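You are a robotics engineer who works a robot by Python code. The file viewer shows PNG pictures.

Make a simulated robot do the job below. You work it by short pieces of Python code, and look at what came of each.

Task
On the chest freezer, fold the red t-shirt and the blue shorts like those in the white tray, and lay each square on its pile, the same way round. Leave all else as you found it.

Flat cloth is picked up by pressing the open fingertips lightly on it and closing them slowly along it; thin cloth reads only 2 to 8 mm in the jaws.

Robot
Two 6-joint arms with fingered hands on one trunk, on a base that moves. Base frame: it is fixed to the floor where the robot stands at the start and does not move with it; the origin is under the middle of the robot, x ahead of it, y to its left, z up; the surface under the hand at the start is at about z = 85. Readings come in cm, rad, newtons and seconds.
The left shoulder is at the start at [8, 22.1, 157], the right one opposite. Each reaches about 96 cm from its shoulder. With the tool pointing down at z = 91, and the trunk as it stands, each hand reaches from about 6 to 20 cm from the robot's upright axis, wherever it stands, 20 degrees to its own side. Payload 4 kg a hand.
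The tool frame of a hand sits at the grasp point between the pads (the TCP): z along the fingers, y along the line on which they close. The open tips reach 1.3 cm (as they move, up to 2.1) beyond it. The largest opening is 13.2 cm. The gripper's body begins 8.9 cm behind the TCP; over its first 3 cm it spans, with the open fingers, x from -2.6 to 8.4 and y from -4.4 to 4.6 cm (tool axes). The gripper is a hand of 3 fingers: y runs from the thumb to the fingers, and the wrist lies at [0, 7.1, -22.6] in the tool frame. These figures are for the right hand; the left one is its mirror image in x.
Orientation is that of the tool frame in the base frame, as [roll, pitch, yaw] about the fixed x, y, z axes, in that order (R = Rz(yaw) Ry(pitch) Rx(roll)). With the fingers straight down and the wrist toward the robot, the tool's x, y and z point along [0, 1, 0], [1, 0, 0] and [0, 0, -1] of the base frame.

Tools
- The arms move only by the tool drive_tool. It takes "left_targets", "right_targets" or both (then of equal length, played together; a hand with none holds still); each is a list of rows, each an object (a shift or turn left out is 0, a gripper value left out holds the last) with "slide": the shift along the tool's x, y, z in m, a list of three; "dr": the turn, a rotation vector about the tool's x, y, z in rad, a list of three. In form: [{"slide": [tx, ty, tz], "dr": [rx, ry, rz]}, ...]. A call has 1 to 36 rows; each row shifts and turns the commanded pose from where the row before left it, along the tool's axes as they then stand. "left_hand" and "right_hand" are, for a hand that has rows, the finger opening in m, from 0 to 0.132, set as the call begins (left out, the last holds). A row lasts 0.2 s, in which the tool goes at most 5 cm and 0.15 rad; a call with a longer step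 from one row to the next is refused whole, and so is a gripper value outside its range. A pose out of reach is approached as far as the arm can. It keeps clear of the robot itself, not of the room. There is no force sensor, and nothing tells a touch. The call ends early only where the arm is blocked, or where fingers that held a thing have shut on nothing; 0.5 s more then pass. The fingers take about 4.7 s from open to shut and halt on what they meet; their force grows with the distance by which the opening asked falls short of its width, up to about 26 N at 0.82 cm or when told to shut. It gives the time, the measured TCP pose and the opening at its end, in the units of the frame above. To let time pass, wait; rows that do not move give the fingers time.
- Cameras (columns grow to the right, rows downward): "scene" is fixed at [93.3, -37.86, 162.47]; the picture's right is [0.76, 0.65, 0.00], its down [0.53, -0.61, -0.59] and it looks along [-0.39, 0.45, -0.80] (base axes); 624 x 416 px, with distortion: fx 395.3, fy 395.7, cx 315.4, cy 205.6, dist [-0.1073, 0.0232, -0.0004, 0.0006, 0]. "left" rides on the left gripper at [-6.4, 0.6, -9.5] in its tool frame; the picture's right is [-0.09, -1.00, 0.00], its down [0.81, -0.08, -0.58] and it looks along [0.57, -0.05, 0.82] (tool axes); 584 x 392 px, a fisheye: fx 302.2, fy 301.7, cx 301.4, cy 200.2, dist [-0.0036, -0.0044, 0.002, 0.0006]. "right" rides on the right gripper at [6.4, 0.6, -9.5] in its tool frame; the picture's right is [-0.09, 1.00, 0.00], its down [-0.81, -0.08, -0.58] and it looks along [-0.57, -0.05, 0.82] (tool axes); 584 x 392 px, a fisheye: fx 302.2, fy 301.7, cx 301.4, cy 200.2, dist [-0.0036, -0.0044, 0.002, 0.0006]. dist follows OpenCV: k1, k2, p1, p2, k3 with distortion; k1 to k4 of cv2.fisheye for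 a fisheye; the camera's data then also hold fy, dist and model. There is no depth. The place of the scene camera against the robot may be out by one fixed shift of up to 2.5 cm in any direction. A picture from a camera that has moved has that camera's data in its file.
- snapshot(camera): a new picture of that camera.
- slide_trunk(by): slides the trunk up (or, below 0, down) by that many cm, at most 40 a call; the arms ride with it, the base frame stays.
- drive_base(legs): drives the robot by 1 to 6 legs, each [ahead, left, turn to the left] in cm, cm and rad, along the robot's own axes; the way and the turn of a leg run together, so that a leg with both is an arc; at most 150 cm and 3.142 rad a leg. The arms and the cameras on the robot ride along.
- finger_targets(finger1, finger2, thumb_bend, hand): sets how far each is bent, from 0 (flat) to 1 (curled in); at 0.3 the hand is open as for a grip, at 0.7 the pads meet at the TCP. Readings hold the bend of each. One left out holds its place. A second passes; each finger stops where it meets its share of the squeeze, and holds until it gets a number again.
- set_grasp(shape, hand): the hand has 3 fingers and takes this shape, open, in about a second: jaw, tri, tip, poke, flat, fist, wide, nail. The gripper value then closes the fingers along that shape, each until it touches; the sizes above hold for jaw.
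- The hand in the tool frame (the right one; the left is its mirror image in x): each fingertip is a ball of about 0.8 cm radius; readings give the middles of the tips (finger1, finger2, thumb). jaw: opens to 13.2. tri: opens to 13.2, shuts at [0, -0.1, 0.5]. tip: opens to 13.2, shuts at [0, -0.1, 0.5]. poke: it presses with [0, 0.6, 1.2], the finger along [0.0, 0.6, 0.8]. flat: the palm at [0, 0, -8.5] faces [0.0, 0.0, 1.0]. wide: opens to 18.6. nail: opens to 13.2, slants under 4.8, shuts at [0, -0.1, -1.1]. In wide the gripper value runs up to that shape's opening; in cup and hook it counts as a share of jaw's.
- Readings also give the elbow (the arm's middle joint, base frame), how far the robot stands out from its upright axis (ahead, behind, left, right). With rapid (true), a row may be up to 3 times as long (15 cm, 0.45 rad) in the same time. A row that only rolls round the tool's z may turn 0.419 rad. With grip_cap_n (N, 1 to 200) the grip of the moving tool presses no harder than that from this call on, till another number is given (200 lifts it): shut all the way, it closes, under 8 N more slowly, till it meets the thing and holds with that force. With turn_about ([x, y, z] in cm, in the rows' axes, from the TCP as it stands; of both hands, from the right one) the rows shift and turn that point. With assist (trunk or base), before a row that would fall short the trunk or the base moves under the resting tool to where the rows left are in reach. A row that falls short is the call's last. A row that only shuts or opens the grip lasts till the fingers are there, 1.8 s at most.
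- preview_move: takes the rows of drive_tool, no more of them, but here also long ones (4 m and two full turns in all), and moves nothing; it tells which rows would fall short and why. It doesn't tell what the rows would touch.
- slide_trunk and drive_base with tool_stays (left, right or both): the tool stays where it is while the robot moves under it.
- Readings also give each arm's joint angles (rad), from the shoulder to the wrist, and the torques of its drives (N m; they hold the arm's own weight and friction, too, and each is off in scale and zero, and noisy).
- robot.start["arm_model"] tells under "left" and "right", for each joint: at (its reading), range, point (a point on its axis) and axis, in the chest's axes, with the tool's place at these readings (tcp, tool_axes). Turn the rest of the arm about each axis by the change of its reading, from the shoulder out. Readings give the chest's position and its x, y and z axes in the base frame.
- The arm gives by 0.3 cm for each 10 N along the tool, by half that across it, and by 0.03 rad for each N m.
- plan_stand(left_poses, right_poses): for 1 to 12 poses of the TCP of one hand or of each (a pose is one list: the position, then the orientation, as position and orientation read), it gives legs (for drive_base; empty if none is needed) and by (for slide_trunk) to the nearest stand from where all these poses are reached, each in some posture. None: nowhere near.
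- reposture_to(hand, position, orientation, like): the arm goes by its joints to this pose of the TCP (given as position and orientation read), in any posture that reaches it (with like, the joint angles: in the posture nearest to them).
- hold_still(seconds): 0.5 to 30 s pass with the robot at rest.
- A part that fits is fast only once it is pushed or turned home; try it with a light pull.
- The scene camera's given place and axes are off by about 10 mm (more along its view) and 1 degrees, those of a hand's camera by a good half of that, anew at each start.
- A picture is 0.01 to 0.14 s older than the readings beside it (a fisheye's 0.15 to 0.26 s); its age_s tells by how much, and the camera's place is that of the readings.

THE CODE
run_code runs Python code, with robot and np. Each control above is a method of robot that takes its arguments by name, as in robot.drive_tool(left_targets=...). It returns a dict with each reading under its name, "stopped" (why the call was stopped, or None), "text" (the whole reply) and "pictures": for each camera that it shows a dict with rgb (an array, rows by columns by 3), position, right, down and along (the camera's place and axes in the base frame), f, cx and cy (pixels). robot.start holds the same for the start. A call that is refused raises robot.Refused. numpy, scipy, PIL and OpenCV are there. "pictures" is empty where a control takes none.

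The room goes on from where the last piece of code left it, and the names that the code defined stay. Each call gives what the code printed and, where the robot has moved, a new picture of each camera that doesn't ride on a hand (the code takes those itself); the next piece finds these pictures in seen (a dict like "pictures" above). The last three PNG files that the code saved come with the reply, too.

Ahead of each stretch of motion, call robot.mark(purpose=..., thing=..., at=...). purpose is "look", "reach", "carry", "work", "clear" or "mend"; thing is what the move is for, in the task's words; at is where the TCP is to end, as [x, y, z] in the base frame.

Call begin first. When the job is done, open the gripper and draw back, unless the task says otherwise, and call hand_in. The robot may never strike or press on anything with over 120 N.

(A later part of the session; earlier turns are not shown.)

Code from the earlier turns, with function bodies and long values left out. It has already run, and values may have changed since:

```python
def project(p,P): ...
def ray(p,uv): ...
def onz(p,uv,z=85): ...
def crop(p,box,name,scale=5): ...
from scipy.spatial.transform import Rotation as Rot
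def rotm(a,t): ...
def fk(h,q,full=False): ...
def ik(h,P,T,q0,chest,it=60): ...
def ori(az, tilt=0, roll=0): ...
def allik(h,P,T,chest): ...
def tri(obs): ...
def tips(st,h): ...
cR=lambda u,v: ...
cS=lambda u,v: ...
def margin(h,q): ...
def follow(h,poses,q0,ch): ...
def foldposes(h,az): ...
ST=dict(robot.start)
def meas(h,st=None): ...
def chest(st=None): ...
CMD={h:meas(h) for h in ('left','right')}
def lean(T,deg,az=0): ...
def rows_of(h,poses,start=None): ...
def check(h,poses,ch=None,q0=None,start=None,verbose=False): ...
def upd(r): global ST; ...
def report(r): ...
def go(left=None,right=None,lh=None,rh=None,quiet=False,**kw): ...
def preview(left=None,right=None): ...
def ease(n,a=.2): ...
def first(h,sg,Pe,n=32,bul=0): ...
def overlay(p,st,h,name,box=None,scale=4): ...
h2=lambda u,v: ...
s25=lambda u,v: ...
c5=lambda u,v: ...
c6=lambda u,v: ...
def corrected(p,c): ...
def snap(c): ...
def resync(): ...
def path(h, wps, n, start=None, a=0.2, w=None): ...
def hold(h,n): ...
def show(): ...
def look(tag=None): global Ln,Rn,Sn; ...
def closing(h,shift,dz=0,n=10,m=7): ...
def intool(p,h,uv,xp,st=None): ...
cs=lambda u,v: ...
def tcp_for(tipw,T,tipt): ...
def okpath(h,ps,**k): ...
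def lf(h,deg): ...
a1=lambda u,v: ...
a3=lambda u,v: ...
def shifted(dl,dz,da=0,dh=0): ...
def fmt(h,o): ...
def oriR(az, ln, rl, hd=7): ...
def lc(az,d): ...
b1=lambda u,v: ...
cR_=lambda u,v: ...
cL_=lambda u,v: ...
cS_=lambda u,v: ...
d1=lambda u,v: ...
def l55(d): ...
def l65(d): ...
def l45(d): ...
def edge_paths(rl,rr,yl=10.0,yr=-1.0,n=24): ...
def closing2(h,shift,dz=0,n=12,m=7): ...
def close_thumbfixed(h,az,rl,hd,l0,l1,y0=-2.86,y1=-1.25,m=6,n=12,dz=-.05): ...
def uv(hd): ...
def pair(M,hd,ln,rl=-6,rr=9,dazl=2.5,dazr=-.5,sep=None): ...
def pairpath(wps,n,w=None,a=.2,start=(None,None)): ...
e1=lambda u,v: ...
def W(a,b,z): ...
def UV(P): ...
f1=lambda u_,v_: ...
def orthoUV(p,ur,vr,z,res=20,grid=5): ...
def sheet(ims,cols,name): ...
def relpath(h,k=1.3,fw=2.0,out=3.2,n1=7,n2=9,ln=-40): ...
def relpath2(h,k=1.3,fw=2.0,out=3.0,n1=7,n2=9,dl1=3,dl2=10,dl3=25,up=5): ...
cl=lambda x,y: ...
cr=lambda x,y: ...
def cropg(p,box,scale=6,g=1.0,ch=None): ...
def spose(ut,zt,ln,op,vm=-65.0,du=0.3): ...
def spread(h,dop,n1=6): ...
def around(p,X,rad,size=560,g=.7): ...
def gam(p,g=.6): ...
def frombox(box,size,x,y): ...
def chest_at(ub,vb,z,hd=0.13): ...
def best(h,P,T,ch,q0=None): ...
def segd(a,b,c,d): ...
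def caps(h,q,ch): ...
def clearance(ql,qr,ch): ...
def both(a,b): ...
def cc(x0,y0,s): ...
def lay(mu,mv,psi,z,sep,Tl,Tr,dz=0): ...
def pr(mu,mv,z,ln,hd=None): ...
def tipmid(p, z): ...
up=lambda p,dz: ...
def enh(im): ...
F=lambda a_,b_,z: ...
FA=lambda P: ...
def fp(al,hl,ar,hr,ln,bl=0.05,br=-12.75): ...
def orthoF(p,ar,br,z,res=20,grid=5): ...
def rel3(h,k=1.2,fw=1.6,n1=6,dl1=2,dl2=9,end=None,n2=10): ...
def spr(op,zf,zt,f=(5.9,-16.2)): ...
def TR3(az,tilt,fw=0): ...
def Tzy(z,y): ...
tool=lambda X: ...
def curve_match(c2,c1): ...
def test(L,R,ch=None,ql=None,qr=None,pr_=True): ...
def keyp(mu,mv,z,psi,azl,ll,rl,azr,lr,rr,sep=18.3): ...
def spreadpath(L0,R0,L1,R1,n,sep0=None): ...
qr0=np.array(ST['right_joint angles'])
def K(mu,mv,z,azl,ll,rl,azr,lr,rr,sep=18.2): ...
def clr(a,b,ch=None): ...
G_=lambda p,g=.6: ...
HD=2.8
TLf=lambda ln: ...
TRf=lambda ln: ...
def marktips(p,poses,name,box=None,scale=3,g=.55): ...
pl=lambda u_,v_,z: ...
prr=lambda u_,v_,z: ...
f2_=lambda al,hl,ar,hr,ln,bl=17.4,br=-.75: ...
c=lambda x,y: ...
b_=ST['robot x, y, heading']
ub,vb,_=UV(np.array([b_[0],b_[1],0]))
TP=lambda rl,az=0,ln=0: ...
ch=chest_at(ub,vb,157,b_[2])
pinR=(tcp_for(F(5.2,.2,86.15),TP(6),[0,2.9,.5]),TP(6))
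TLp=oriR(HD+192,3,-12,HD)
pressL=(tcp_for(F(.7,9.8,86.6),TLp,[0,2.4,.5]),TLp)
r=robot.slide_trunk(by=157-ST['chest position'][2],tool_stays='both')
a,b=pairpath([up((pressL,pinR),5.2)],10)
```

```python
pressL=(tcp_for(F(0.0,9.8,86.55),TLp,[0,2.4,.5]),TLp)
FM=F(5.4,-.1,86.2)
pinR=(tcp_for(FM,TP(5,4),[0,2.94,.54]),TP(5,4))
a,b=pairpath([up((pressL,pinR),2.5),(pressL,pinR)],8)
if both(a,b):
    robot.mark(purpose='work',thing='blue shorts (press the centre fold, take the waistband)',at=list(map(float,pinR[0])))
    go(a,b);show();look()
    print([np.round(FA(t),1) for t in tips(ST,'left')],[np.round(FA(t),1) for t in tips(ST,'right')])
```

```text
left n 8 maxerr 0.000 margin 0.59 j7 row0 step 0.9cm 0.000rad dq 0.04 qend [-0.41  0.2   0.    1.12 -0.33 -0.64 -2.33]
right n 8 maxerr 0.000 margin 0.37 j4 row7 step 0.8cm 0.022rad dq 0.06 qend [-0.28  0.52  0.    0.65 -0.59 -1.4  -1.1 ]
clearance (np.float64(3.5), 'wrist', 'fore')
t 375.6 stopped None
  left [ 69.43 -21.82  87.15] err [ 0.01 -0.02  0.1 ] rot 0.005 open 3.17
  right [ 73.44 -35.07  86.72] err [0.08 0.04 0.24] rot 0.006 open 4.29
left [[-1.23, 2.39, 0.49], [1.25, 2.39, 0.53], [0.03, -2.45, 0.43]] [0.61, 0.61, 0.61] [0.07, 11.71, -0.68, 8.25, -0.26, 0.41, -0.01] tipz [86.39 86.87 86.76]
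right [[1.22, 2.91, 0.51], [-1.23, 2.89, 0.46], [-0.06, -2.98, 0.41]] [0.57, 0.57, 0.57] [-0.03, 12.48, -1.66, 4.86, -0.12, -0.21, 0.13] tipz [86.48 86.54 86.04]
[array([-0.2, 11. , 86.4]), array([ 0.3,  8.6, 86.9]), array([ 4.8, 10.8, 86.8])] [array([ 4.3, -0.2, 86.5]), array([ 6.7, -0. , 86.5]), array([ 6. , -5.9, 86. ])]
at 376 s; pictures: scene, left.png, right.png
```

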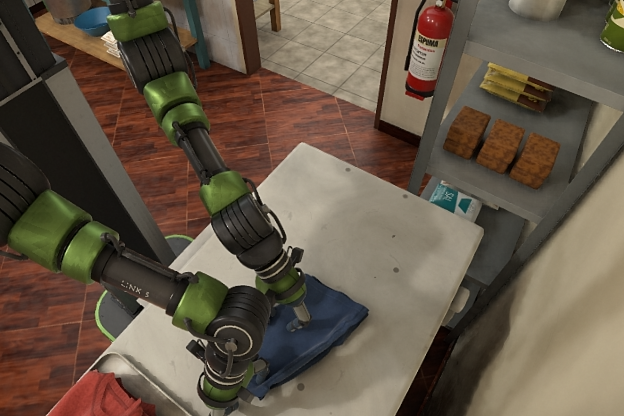

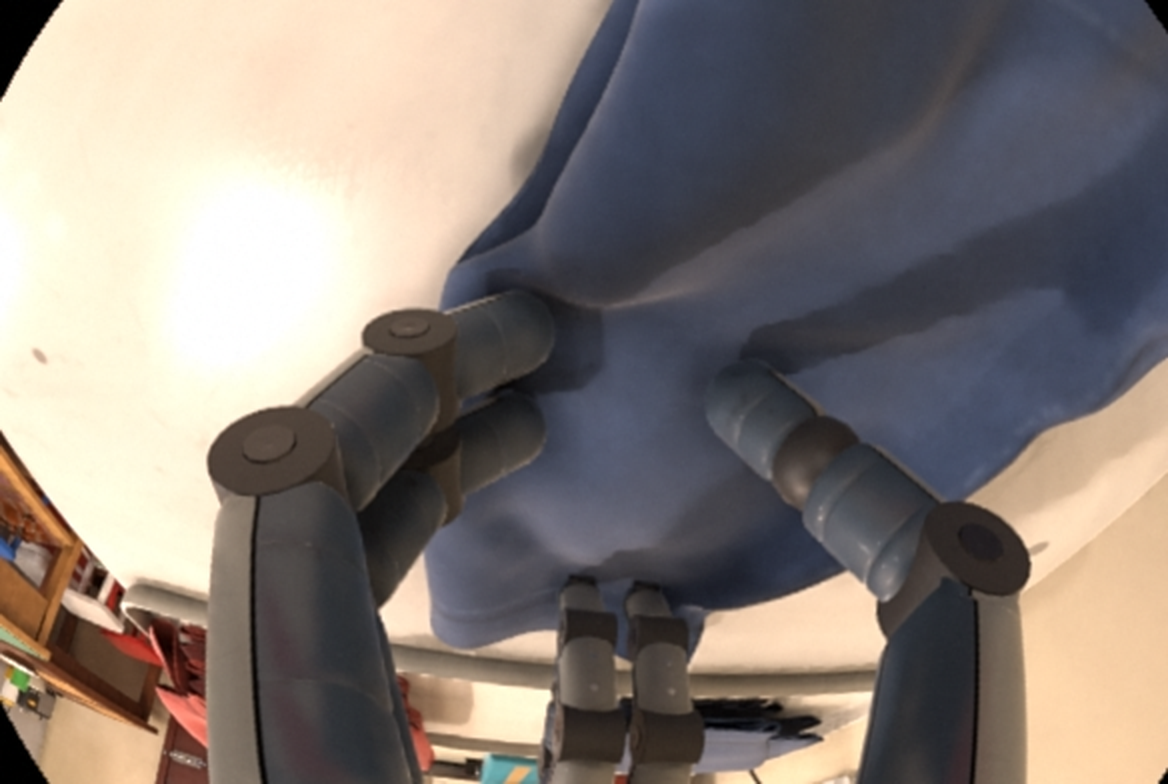

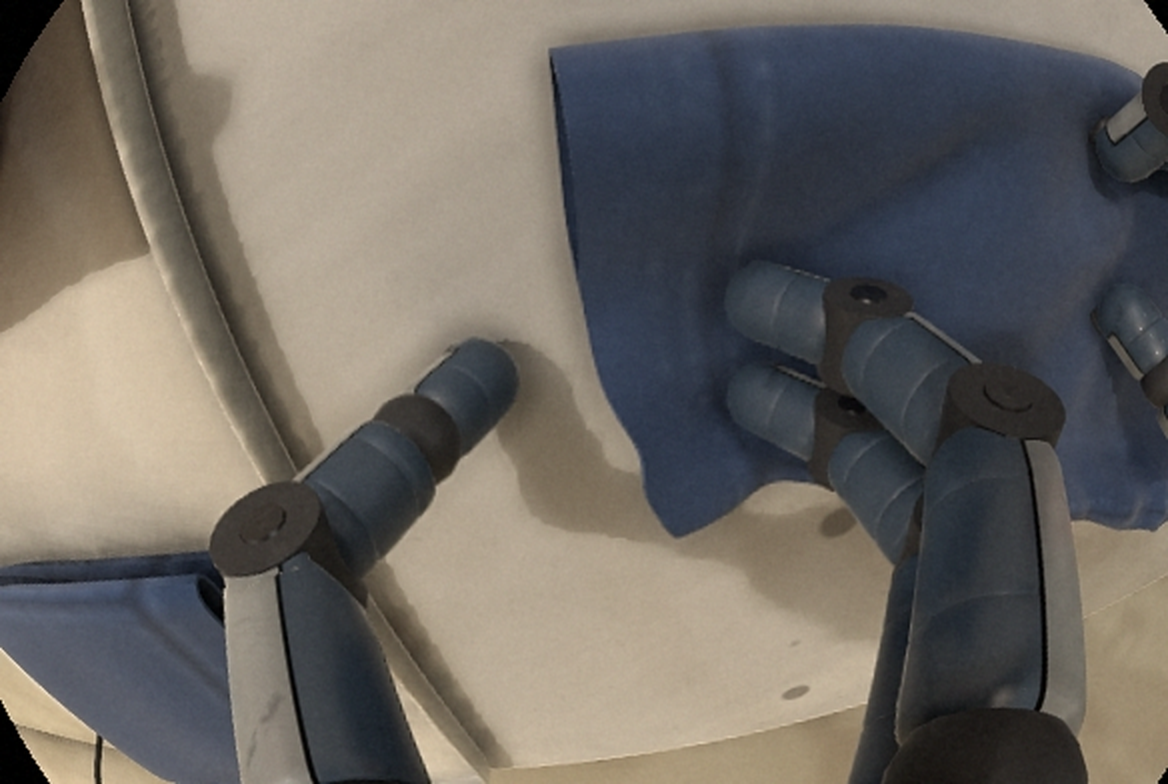

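```python
b=[]
for i in range(10):
    s=min(1,(i+1)/8);T_=TP(6+7*s,4);b.append((tcp_for(FM+[0,0,-.08],T_,[0,2.94-2.15*s,.54]),T_))
if okpath('right',b):
    go(right=b,rh=0,grip_cap_n=9);show();look()
    print([np.round(FA(t),1) for t in tips(ST,'right')]);cropg(Rn,(230,30,420,300),4,.55).save('a.png')
```

```text
right n 10 maxerr 0.000 margin 0.38 j4 row0 step 0.3cm 0.033rad dq 0.01 qend [-0.26  0.48  0.    0.73 -0.47 -1.36 -1.16]
t 378.2 stopped None
  left [ 69.44 -21.82  87.14] err [ 0.02 -0.02  0.09] rot 0.005 open 3.2
  right [ 73.31 -32.92  86.85] err [0.2  0.12 0.38] rot 0.004 open 0.0
left [[-1.27, 2.5, 0.51], [1.25, 2.39, 0.53], [0.03, -2.45, 0.43]] [0.61, 0.61, 0.61] [0.22, 10.86, -0.46, 8.65, -0.28, 0.25, -0.07] tipz [86.36 86.87 86.74]
right [[1.2, 0.5, 0.63], [-1.21, 0.49, 0.59], [0.08, -1.11, 0.36]] [0.71, 0.71, 0.68] [0.6, 10.4, -1.99, 4.9, -0.11, -0.2, 0.04] tipz [86.33 86.4  86.25]
[array([ 4.4, -0.3, 86.3]), array([ 6.8, -0.2, 86.4]), array([ 5.7, -1.9, 86.2])]
at 378 s; pictures: scene, left.png, right.png, a.png
```

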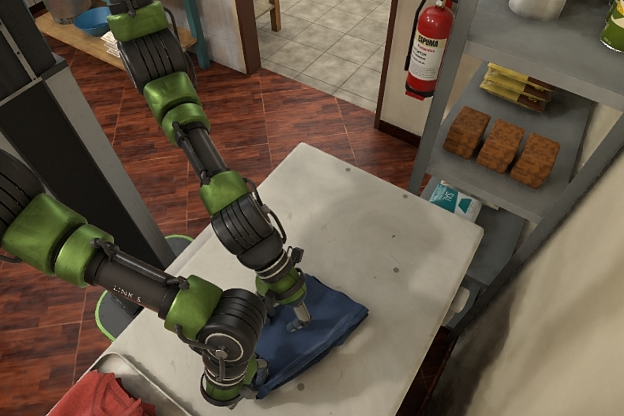

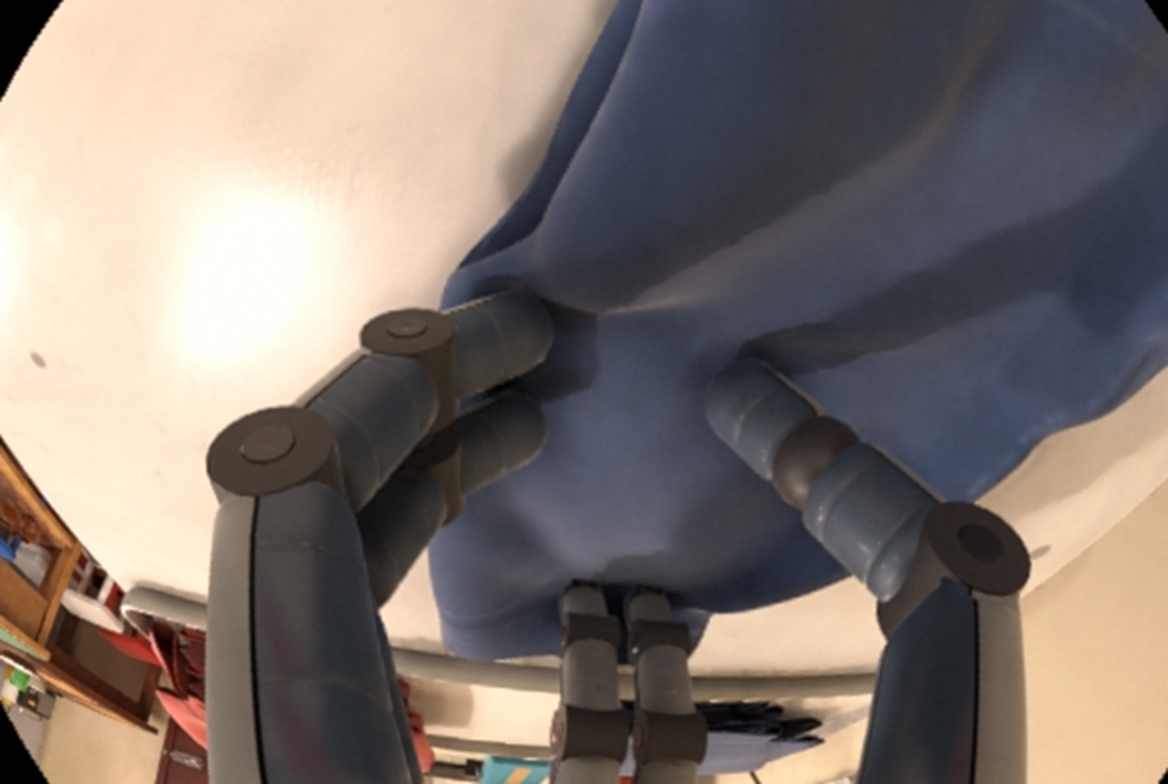

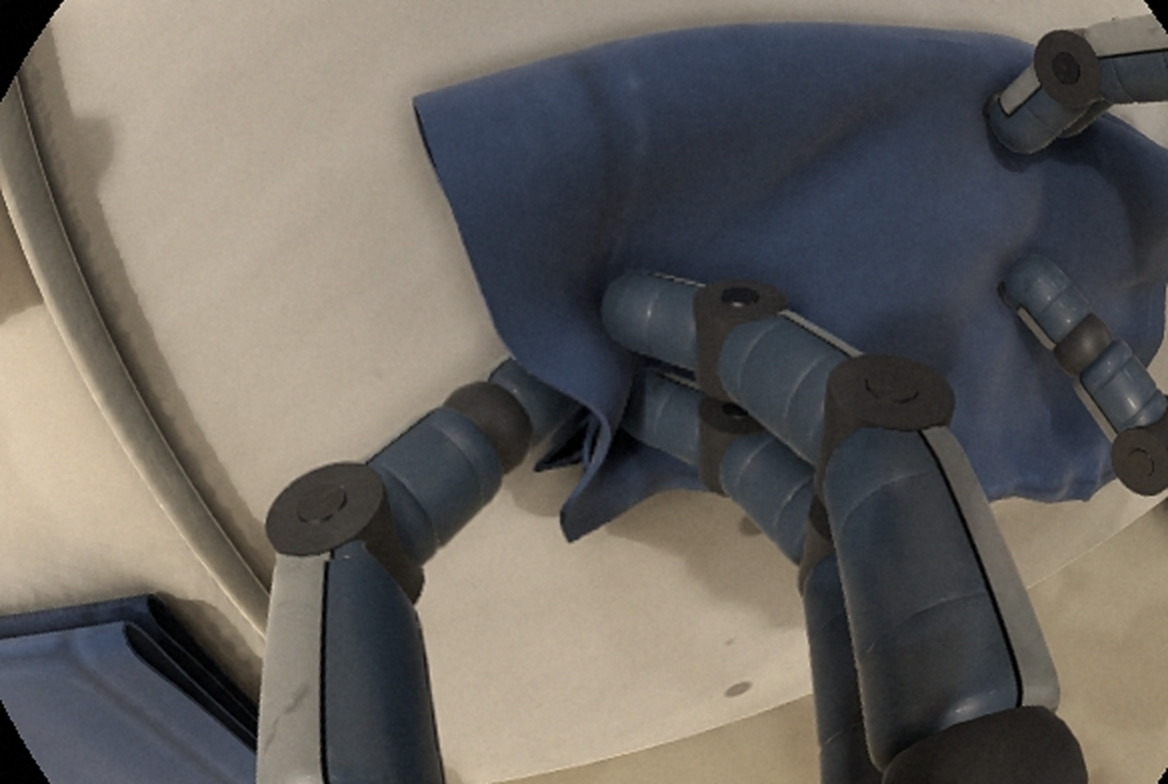

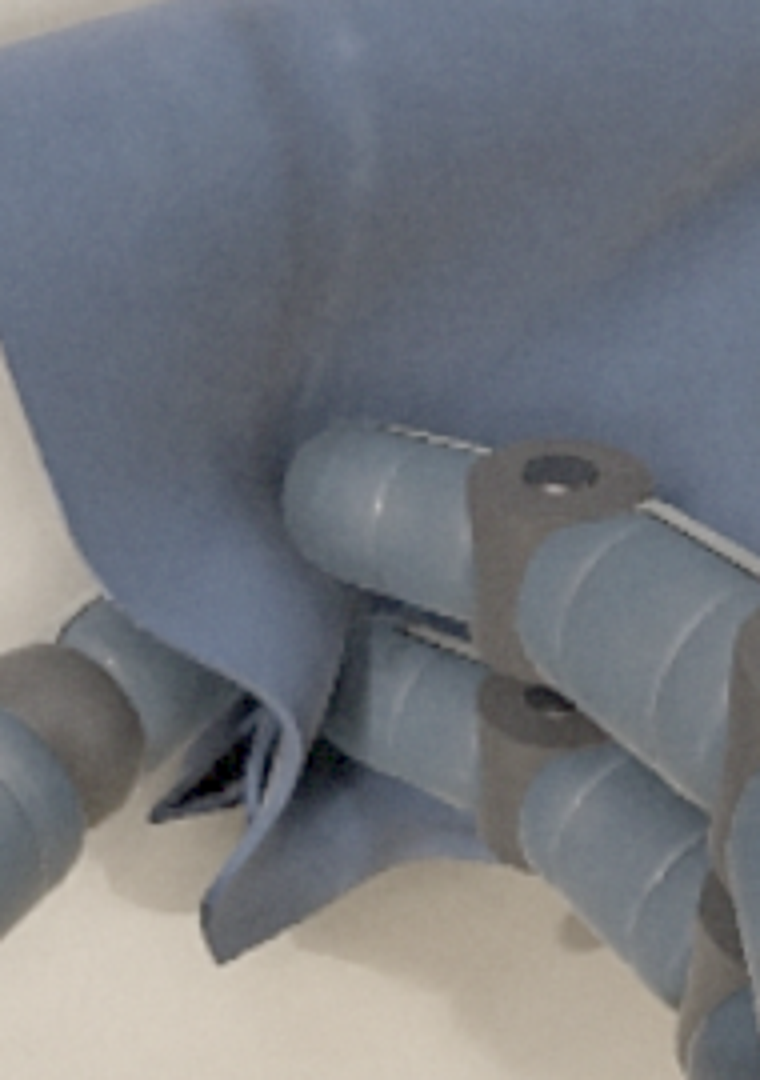

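```python
TV=Tzy((.58,-.62,-.53),(-.72,-.69,.05))
PL=CMD['left'][0];PR,TR=CMD['right']
a=path('left',[(PL+[0,0,4],TLp),(W(58.5,-32.5,96.5),Rot.from_matrix(TLp).as_matrix()@Rot.from_rotvec(.5*Rot.from_matrix(TLp.T@TV).as_rotvec()).as_matrix()),(W(58,-38,100),TV)],26,w=[4,9,13])
b=[(PR,TR)]*3+path('right',[(W(68.4,-41,92),TP(13,4)),(W(69.3,-40.3,103),oriR(99,2,11,7.8)),(W(73,-45,112.5),oriR(102,3,10,7.8)),(W(76.3,-52,115),oriR(101,1,7,7.8)),(W(77.8,-60,114.5),oriR(100,0,4,7.8))],31)
a+=[a[-1]]*(len(b)-len(a))
clr(a,b)
if both(a,b):
    robot.mark(purpose='carry',thing='blue shorts',at=list(map(float,b[-1][0])))
    go(a,b);robot.hold_still(seconds=1);show();look()
```

```text
[4.6, 4.6, 4.4, 4.1, 3.8, 3.7, 4.5, 4.7, 5.4, 6.2, 7.0, 7.8, 8.6, 9.2, 9.9, 10.5, 11.4, 12.6, 13.1, 13.2, 13.1, 13.2, 13.5, 14.1, 14.8, 15.6, 16.3, 17.0, 17.6, 18.1, 18.5, 18.8, 19.0, 19.0]
left n 34 maxerr 0.000 margin 0.57 j4 row17 step 1.7cm 0.071rad dq 0.12 qend [-0.72 -0.22  0.    1.69 -1.01 -0.75 -0.7 ]
right n 34 maxerr 0.000 margin 0.07 j6 row22 step 2.0cm 0.014rad dq 0.07 qend [ 0.    0.67  0.    1.24 -0.65 -1.81 -1.81]
clearance (np.float64(3.7), 'wrist', 'fore')
t 385.6 stopped None
  left [ 62.63 -29.79 100.08] err [ 0.01 -0.01  0.08] rot 0.001 open 3.09
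  right [ 85.38 -48.94 114.48] err [ 0.16 -0.05 -0.02] rot 0.003 open 0.0
left [[-1.07, 2.39, 0.67], [1.25, 2.39, 0.53], [0.03, -2.45, 0.43]] [0.6, 0.61, 0.61] [0.21, 4.56, -0.7, 9.34, -0.52, 0.29, 0.09] tipz [ 98.92 100.96  99.78]
right [[1.21, 0.31, 0.52], [-1.16, 0.43, 0.61], [0.04, -0.97, 0.31]] [0.72, 0.71, 0.68] [0.94, 17.65, -1.76, 7.49, -0.38, 0.21, 0.17] tipz [113.98 113.9  114.1 ]
at 387 s; pictures: scene, left.png, right.png
```

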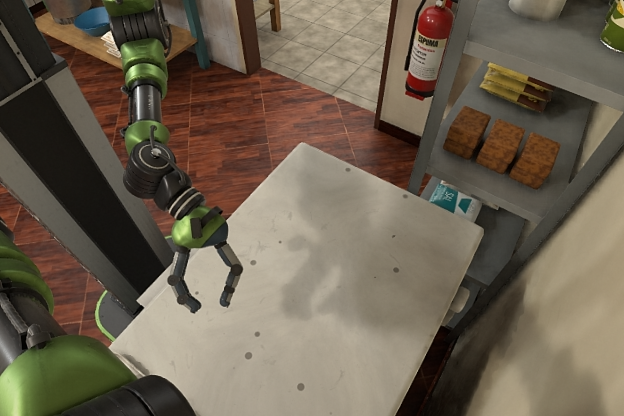

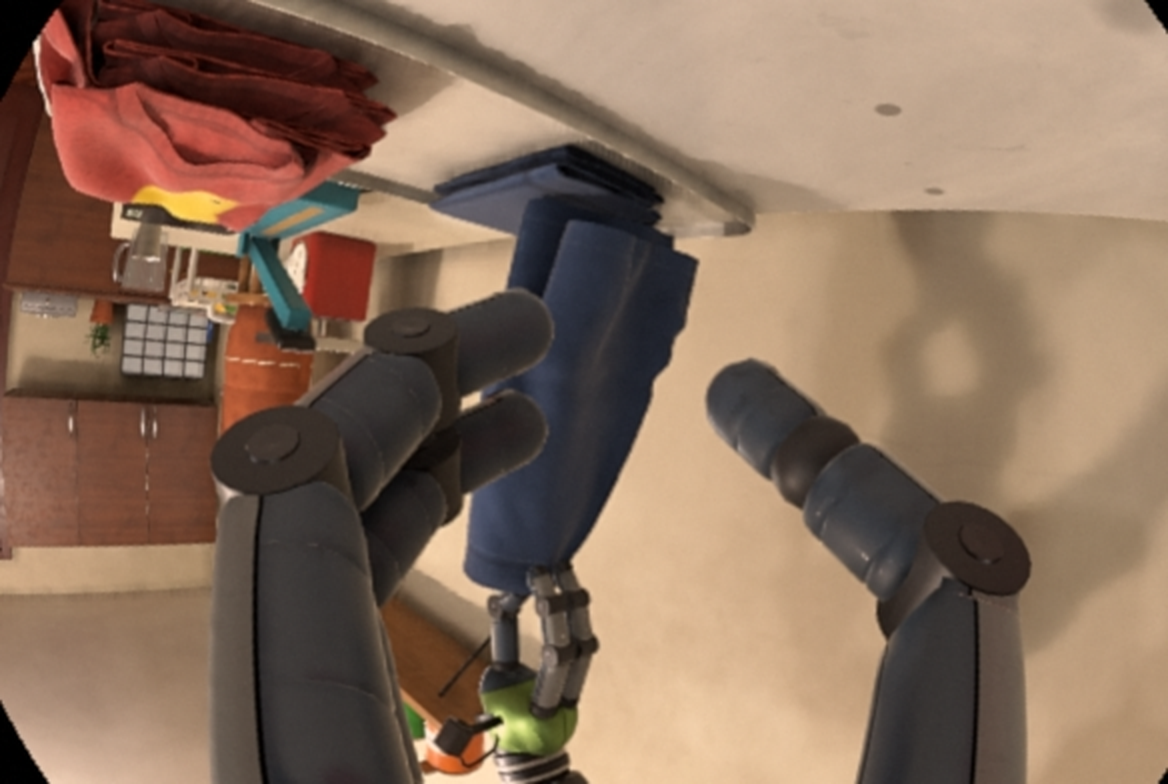

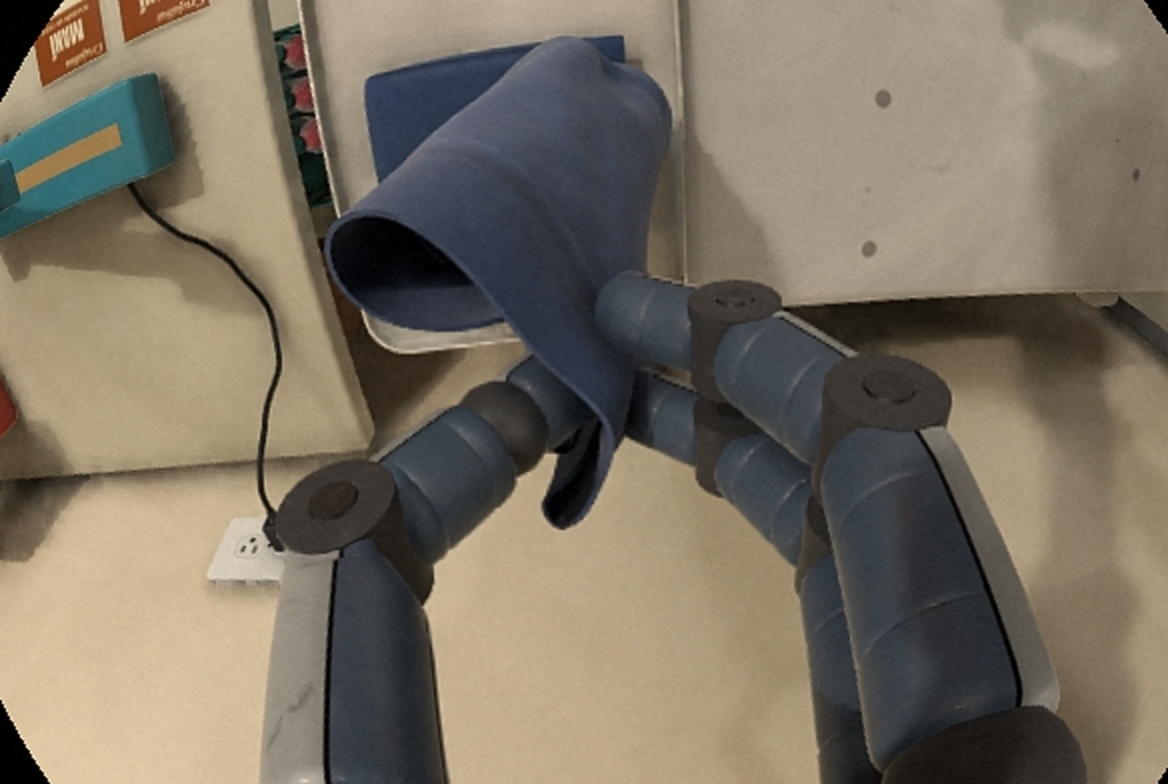

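```python
cropg(Ln,(205,60,385,310),5,.55).rotate(180).save('a.png');cropg(Rn,(150,0,360,280),4,.55).save('b.png')
print(UV(Ln['position']),UV(Rn['position']),UV(CMD['right'][0]))
for nm,px in dict(Ainner=(572,222),Binner=(530,200),Aouter=(696,260),Amid=(650,228)).items():
    d=ray(Ln,h2(*px))[0];P=Ln['position']
    print(nm,[np.round(UV(P+d*t),1) for t in (33,35,37,39,41,45,48)])
```

```text
[ 49.11 -30.62  99.62] [ 71.58 -60.85 124.64] [ 77.8 -60.  114.5]
Ainner [array([ 70.9, -54. ,  91.5]), array([ 72.2, -55.4,  91. ]), array([ 73.6, -56.9,  90.5]), array([ 74.9, -58.3,  90. ]), array([ 76.2, -59.7,  89.5]), array([ 78.8, -62.5,  88.5]), array([ 80.8, -64.7,  87.8])]
Binner [array([ 68.9, -55.4,  90.6]), array([ 70.2, -56.9,  90.1]), array([ 71.4, -58.4,  89.5]), array([ 72.6, -59.9,  89. ]), array([ 73.8, -61.4,  88.4]), array([ 76.2, -64.4,  87.3]), array([ 78. , -66.7,  86.5])]
Aouter [array([ 75.6, -49. ,  92.7]), array([ 77.2, -50.1,  92.3]), array([ 78.8, -51.2,  91.9]), array([ 80.5, -52.4,  91.5]), array([ 82.1, -53.5,  91. ]), array([ 85.3, -55.7,  90.2]), array([ 87.7, -57.4,  89.6])]
Amid [array([ 73.8, -50.9,  91.3]), array([ 75.3, -52.2,  90.8]), array([ 76.8, -53.4,  90.3]), array([ 78.2, -54.6,  89.8]), array([ 79.7, -55.8,  89.3]), array([ 82.7, -58.3,  88.3]), array([ 85. , -60.1,  87.5])]
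at 387 s; pictures: a.png, b.png
```

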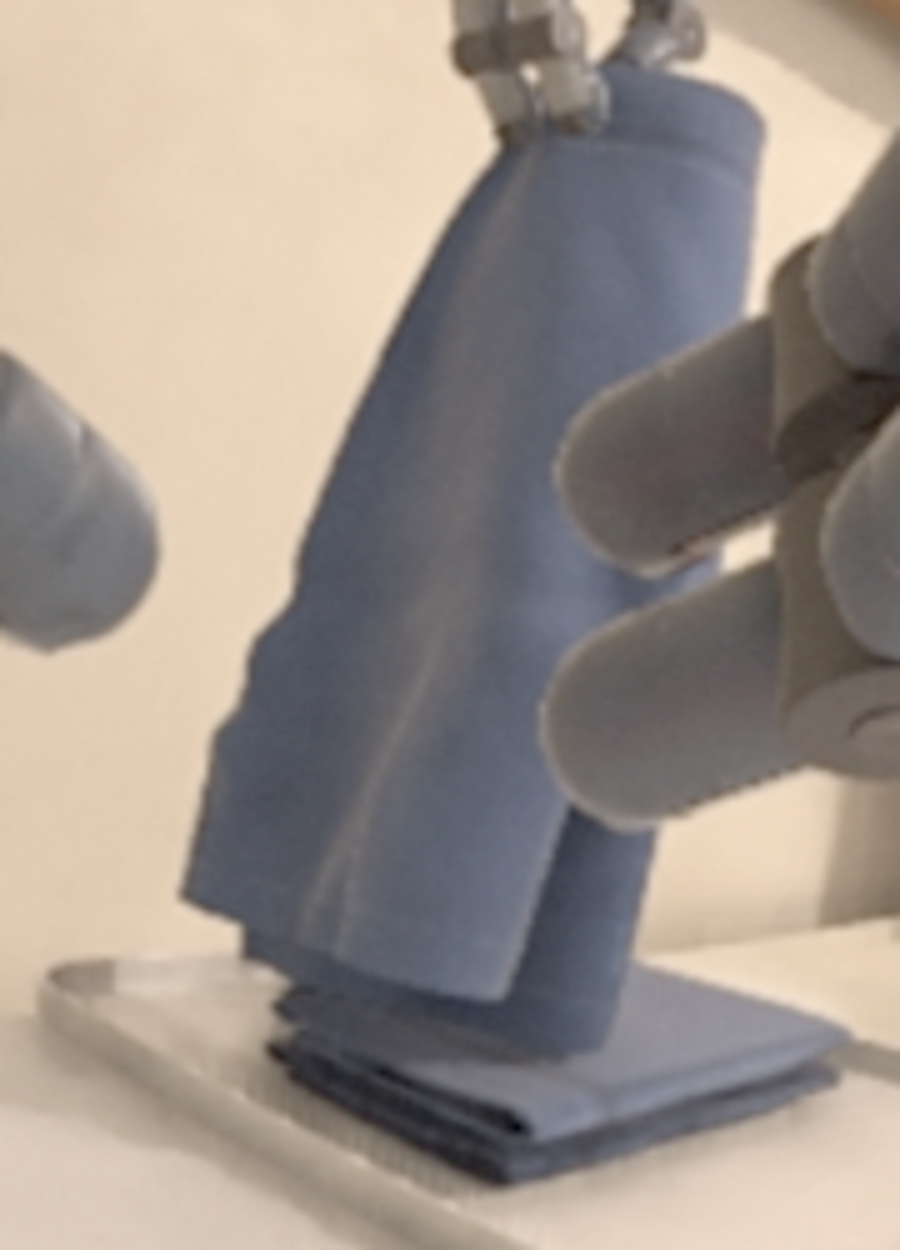

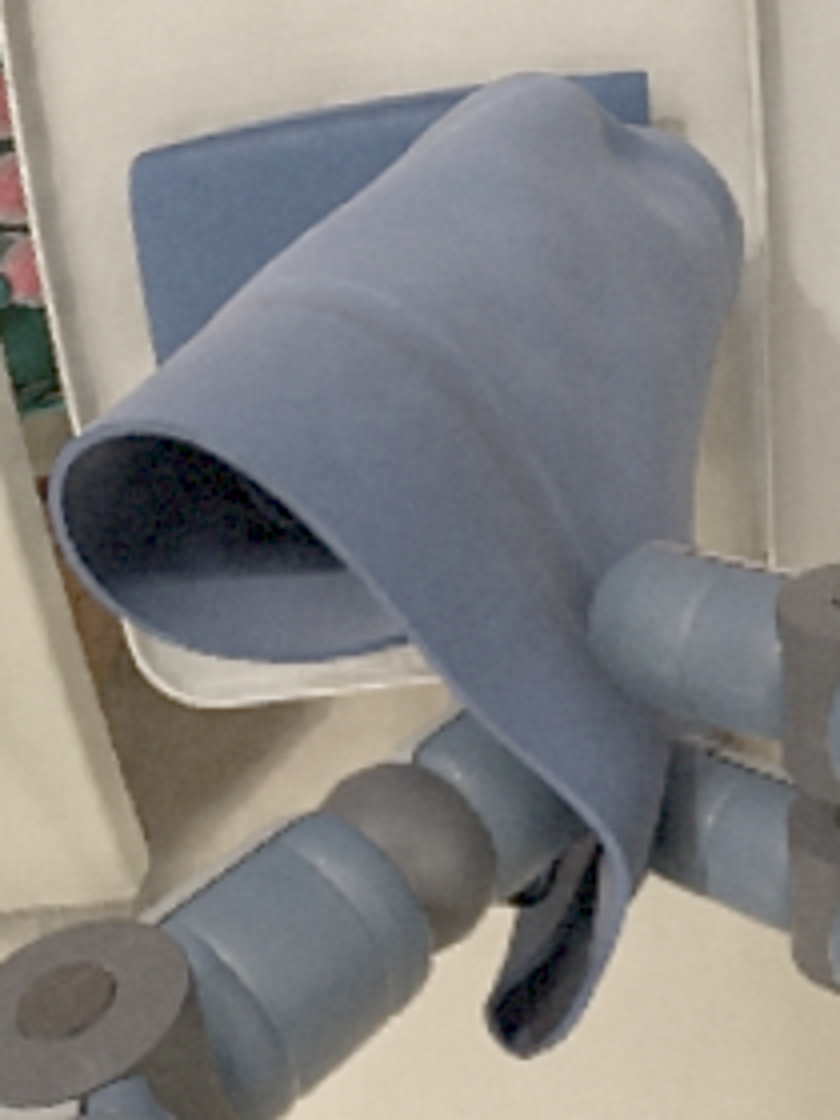

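```python
cb=lambda x,y:np.array([150+x/4,y/4]);ca=lambda x,y:np.array([385-x/5,310-y/5])
for q in [(660,130),(690,142),(720,175),(742,225)]:
    X,e=tri([(Rn,cb(*q)),(Ln,ca(512,1000))]);print(q,np.round(UV(X),1),e)
for q in [(742,225),(735,280),(715,360),(695,480)]:
    for ql in [(350,980),(185,895)]:
        X,e=tri([(Rn,cb(*q)),(Ln,ca(*ql))]);print(q,ql,np.round(UV(X),1),e)
for n,obs in [('pile waist near',[(Rn,cb(647,73)),(Ln,ca(528,1135))]),('pile fold near',[(Rn,cb(135,160)),(Ln,ca(850,1038))])]:
    X,e=tri(obs);print(n,np.round(UV(X),1),e)
d=ray(Rn,cb(530,73))[0];P=Rn['position'];print('crotch',[np.round(UV(P+d*t),1) for t in (22,24,26)])
d=ray(Rn,cb(55,490))[0];print('waistfold',[np.round(UV(P+d*t),1) for t in (7,8,9,10)])
X,e=tri([(Rn,cb(60,480)),(Ln,ca(765,115))]);print(np.round(UV(X),1),e)
```

```text
(660, 130) [ 73.2 -56.9  90.5] [0.3, 0.3]
(690, 142) [ 73.2 -56.4  90.6] [3.9, 3.6]
(720, 175) [ 73.7 -56.1  90.8] [9.5, 8.8]
(742, 225) [ 74.6 -56.   90.8] [16.0, 14.6]
(742, 225) (350, 980) [ 76.2 -54.6  90.3] [1.4, 1.3]
(742, 225) (185, 895) [ 77.4 -53.   91.5] [21.7, 19.8]
(735, 280) (350, 980) [ 77.5 -55.2  90.1] [2.6, 2.4]
(735, 280) (185, 895) [ 78.8 -53.5  91.3] [18.0, 16.1]
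(715, 360) (350, 980) [ 79.5 -56.2  89.7] [7.5, 6.6]
(715, 360) (185, 895) [ 80.9 -54.5  90.8] [13.7, 11.9]
(695, 480) (350, 980) [ 82.6 -57.6  89.3] [15.8, 13.3]
(695, 480) (185, 895) [ 84.3 -55.8  90.3] [6.3, 5.3]
pile waist near [ 71.6 -56.7  87.5] [1.2, 1.2]
pile fold near [ 72.2 -72.1  87.7] [1.0, 0.8]
crotch [array([ 71.4, -60.5, 102.6]), array([ 71.4, -60.4, 100.6]), array([ 71.4, -60.4,  98.6])]
waistfold [array([ 73.4, -63.6, 118.4]), array([ 73.6, -64. , 117.6]), array([ 73.9, -64.4, 116.7]), array([ 74.1, -64.7, 115.8])]
[ 74.3 -64.9 115.1] [2.0, 0.5]
at 387 s; pictures: none, as the robot has not moved
```

```python
R_=lambda u_,v_,z,rl,az=100,ln=0:(W(u_,v_,z),oriR(az,ln,rl,7.8))
b=path('right',[R_(77.6,-63,113.3,6),R_(77.6,-66,111.9,9),R_(77.6,-70,109.2,11),R_(77.6,-73,106,10),R_(77.6,-74,103.8,6)],20)
if okpath('right',b):
    robot.mark(purpose='carry',thing='blue shorts (legs onto the pile)',at=list(map(float,b[-1][0])))
    go(right=b);robot.hold_still(seconds=.5);show();look()
    cropg(Ln,(165,50,385,260),5,.55).rotate(180).save('a.png')
```

```text
right n 20 maxerr 0.000 margin 0.20 j6 row0 step 1.2cm 0.029rad dq 0.04 qend [ 0.25  0.71  0.    0.86 -0.57 -1.4  -1.81]
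t 391.8 stopped None
  left [ 62.64 -29.83 100.08] err [ 0.02 -0.05  0.08] rot 0.001 open 3.09
  right [ 87.06 -62.82 103.7 ] err [ 0.14 -0.04 -0.1 ] rot 0.007 open 0.0
left [[-1.07, 2.39, 0.67], [1.25, 2.39, 0.53], [0.03, -2.45, 0.43]] [0.6, 0.61, 0.61] [0.0, 4.85, -0.57, 9.23, -0.5, 0.29, 0.09] tipz [ 98.92 100.96  99.78]
right [[1.21, 0.31, 0.52], [-1.16, 0.43, 0.61], [0.04, -0.97, 0.31]] [0.72, 0.71, 0.68] [-0.95, 18.09, -1.63, 7.64, -0.36, 0.05, 0.08] tipz [103.21 103.15 103.29]
at 392 s; pictures: scene, left.png, right.png, a.png
```

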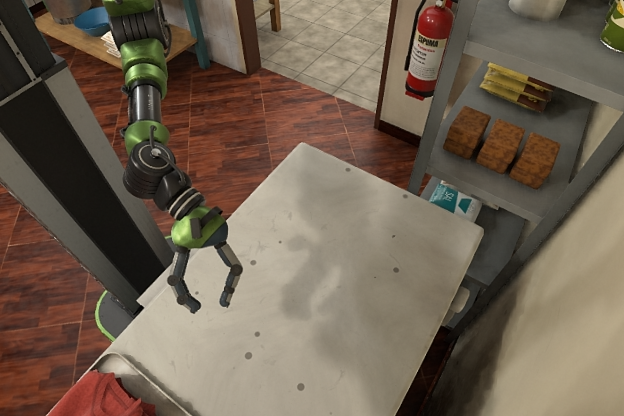

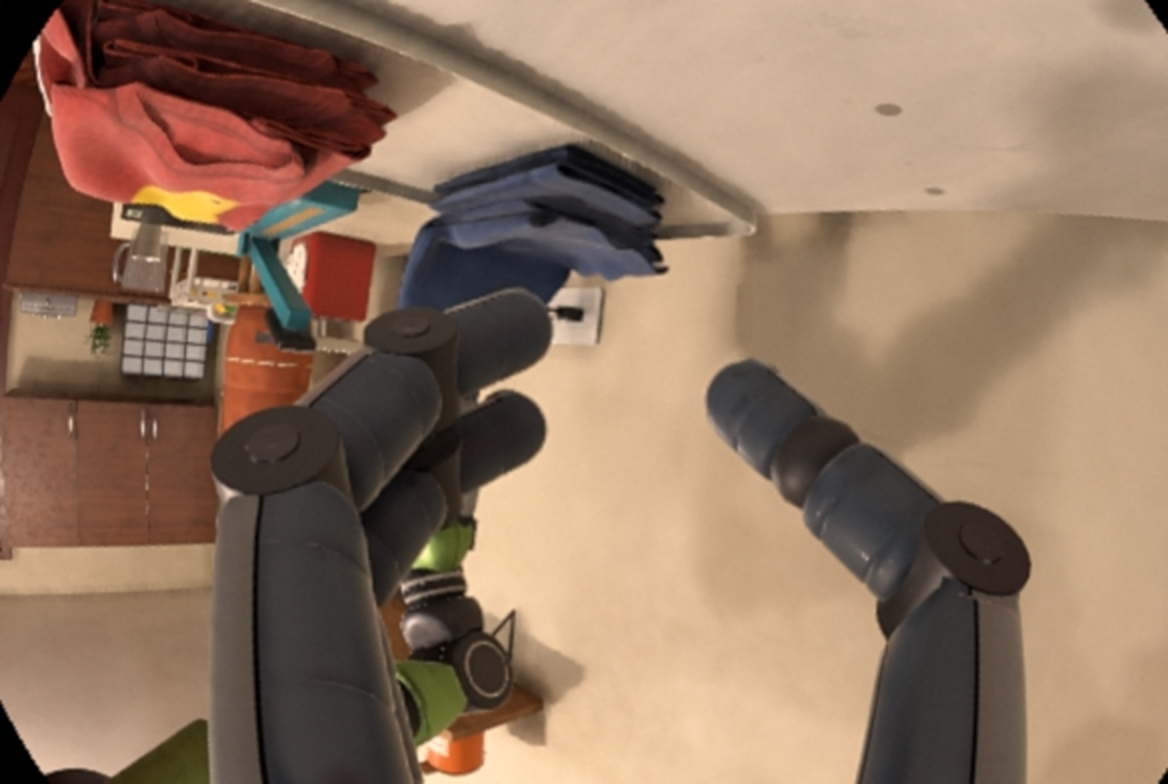

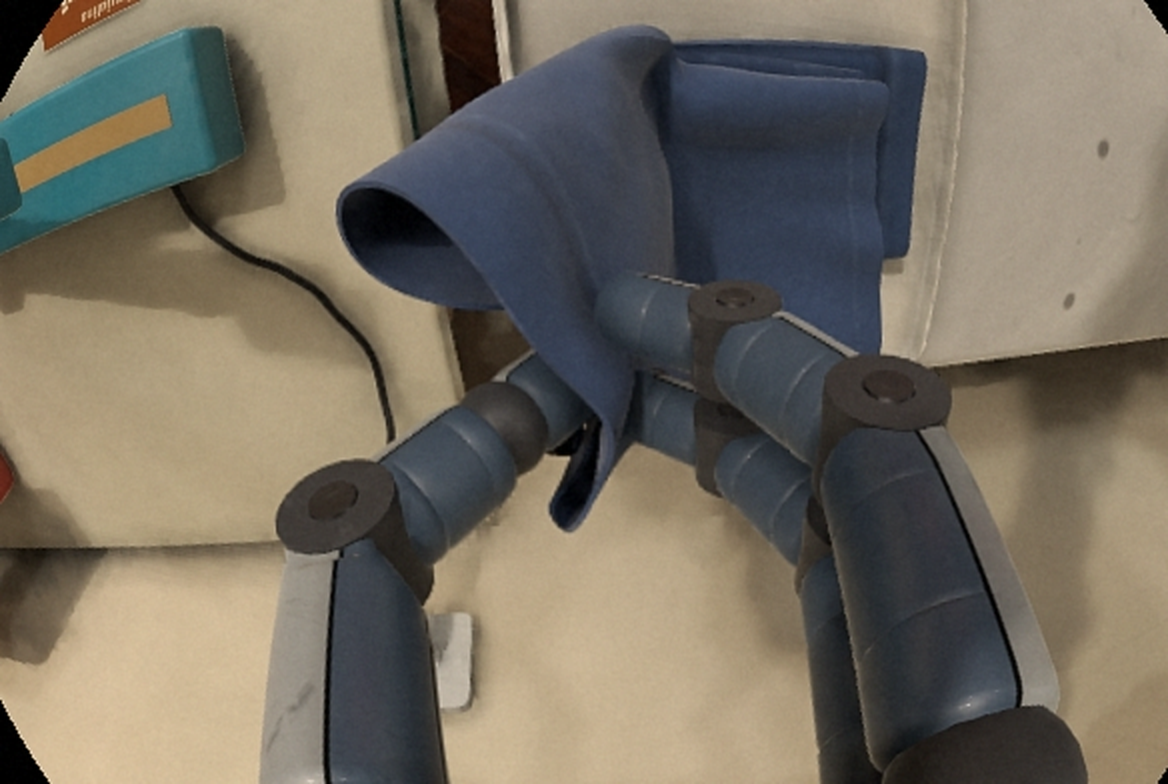

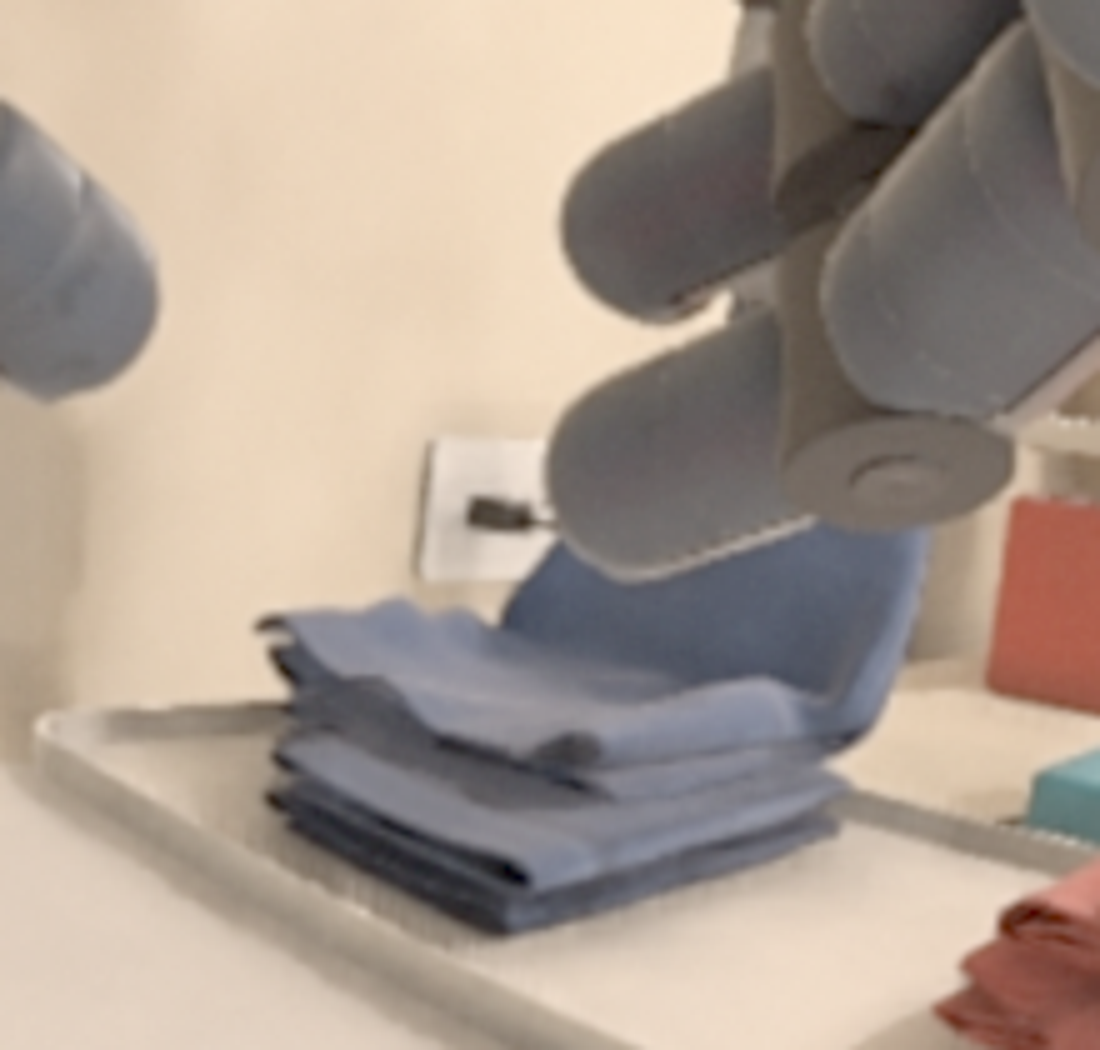

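```python
ca=lambda x,y:np.array([385-x/5,260-y/5])
for n,obs in [('A inner',[(Rn,h2(885,83)),(Ln,ca(595,760))]),('B inner',[(Rn,h2(862,74)),(Ln,ca(612,797))]),('pile waist near',[(Rn,h2(925,53)),(Ln,ca(528,885))]),('crotch',[(Rn,h2(668,50)),(Ln,ca(850,725))])]:
    X,e=tri(obs);print(n,np.round(UV(X),1),e)
d=ray(Ln,ca(258,625))[0];P=Ln['position'];print('A outer',[np.round(UV(P+d*t),1) for t in (46,48,50,52)])
d=ray(Ln,ca(503,625))[0];print('far bend',[np.round(UV(P+d*t),1) for t in (52,54,56,58)])
d=ray(Ln,ca(865,735))[0];print('near bend',[np.round(UV(P+d*t),1) for t in (46,48,50)])
orthoUV(gam(Rn),(66,92),(-80,-52),89.5,25).save('b.png')
ch=chest_at(ub,vb,143,b_[2])
for p in [R_(77.6,-74,103.8,6),R_(77.6,-69,102.5,-5),R_(77.6,-64,99,-17,ln=3),R_(77.6,-61,95,-28,ln=5),R_(77.6,-60,92.3,-35,ln=6),R_(77.6,-55,92.6,-30,ln=6),R_(77,-52,98,-15,ln=6)]:
    q,e,m=best('right',*p,ch);print('%.2f/%.2fj%d'%(e,m[0],m[1]+1),q)
print(best('left',*CMD['left'],ch))
```

```text
A inner [ 73.1 -60.3  89.8] [1.0, 0.7]
B inner [ 72.9 -60.9  88.8] [1.1, 0.7]
pile waist near [ 71.5 -56.6  87.5] [1.0, 0.8]
crotch [ 71.8 -70.1  90.1] [2.2, 1.1]
A outer [array([ 85. , -58.1,  91. ]), array([ 86.6, -59.3,  90.6]), array([ 88.2, -60.5,  90.3]), array([ 89.7, -61.7,  89.9])]
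far bend [array([ 84.3, -67.9,  90.9]), array([ 85.7, -69.4,  90.5]), array([ 87. , -70.8,  90.2]), array([ 88.4, -72.2,  89.9])]
near bend [array([ 70.9, -70. ,  90. ]), array([ 71.9, -71.7,  89.6]), array([ 72.8, -73.4,  89.1])]
0.00/0.29j6 [ 0.25  0.75  0.    1.2  -0.57 -1.72 -2.01]
0.00/0.28j6 [ 0.09  0.68  0.    1.25 -0.79 -1.73 -1.92]
0.00/0.33j6 [-0.06  0.6   0.    1.21 -1.01 -1.68 -1.73]
0.00/0.36j6 [-0.17  0.59  0.    1.02 -1.19 -1.65 -1.52]
0.00/0.37j6 [-0.22  0.63  0.    0.81 -1.3  -1.64 -1.35]
0.00/0.31j6 [-0.28  0.65  0.    0.82 -1.21 -1.7  -1.35]
0.00/0.21j6 [-0.26  0.6   0.    1.19 -1.   -1.8  -1.57]
(array([-0.71, -0.23,  0.  ,  2.1 , -0.75, -1.01, -1.11]), np.float64(1.621991681439022e-05), (np.float64(0.21366885511688638), 3))
at 392 s; pictures: b.png
```

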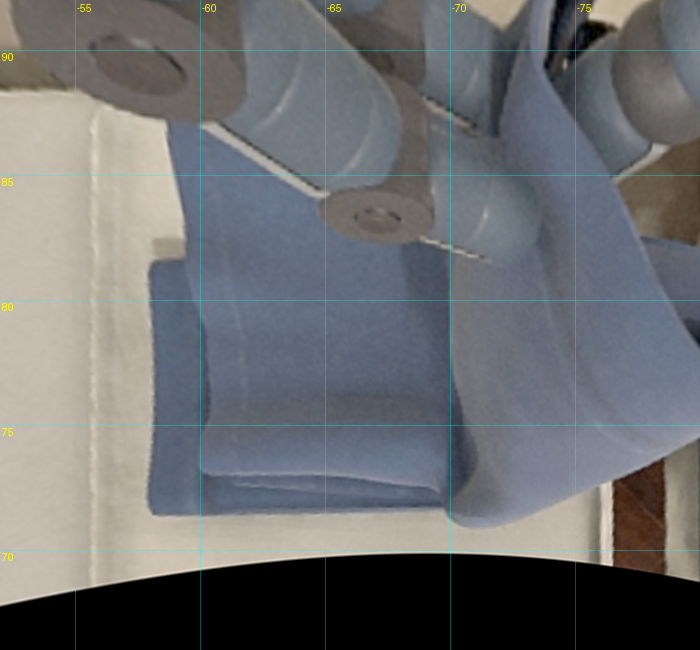

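```python
robot.mark(purpose='work',thing='blue shorts (fold waist over legs on the pile)',at=list(map(float,W(77.6,-60,92.4))))
r=robot.slide_trunk(by=-14,tool_stays='both');upd(r);print(r['stopped'],ST['chest position'],meas('left')[0]-CMD['left'][0],meas('right')[0]-CMD['right'][0]);resync()
b=path('right',[R_(77.6,-69.5,102.9,-6),R_(77.6,-64.3,100,-18,ln=2),R_(77.6,-61,96,-28,ln=4),R_(77.6,-59.9,92.6,-35,ln=5)],20)
if okpath('right',b):
    go(right=b);robot.hold_still(seconds=.5);show();look()
    cropg(Ln,(165,50,385,260),5,.55).rotate(180).save('a.png')
```

```text
None [14.62, -30.09, 142.96] [ 0.09 -0.1   0.08] [ 0.13 -0.01 -0.01]
right n 20 maxerr 0.000 margin 0.28 j6 row3 step 1.2cm 0.056rad dq 0.07 qend [-0.22  0.65  0.    0.79 -1.3  -1.65 -1.36]
t 400.4 stopped None
  left [ 62.7  -29.8  100.04] err [-0.01  0.08 -0.04] rot 0.002 open 3.09
  right [ 85.04 -48.81  92.6 ] err [0.03 0.   0.  ] rot 0.005 open 0.0
left [[-1.07, 2.39, 0.67], [1.25, 2.39, 0.53], [0.03, -2.45, 0.43]] [0.6, 0.61, 0.61] [-0.11, 4.56, -0.63, 9.44, -0.46, 0.57, 0.05] tipz [ 98.88 100.92  99.74]
right [[1.21, 0.31, 0.52], [-1.16, 0.43, 0.61], [0.04, -0.97, 0.31]] [0.72, 0.71, 0.68] [0.5, 16.54, -1.6, 6.63, -0.97, -0.12, 0.17] tipz [91.94 91.91 92.9 ]
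at 401 s; pictures: scene, left.png, right.png, a.png
```

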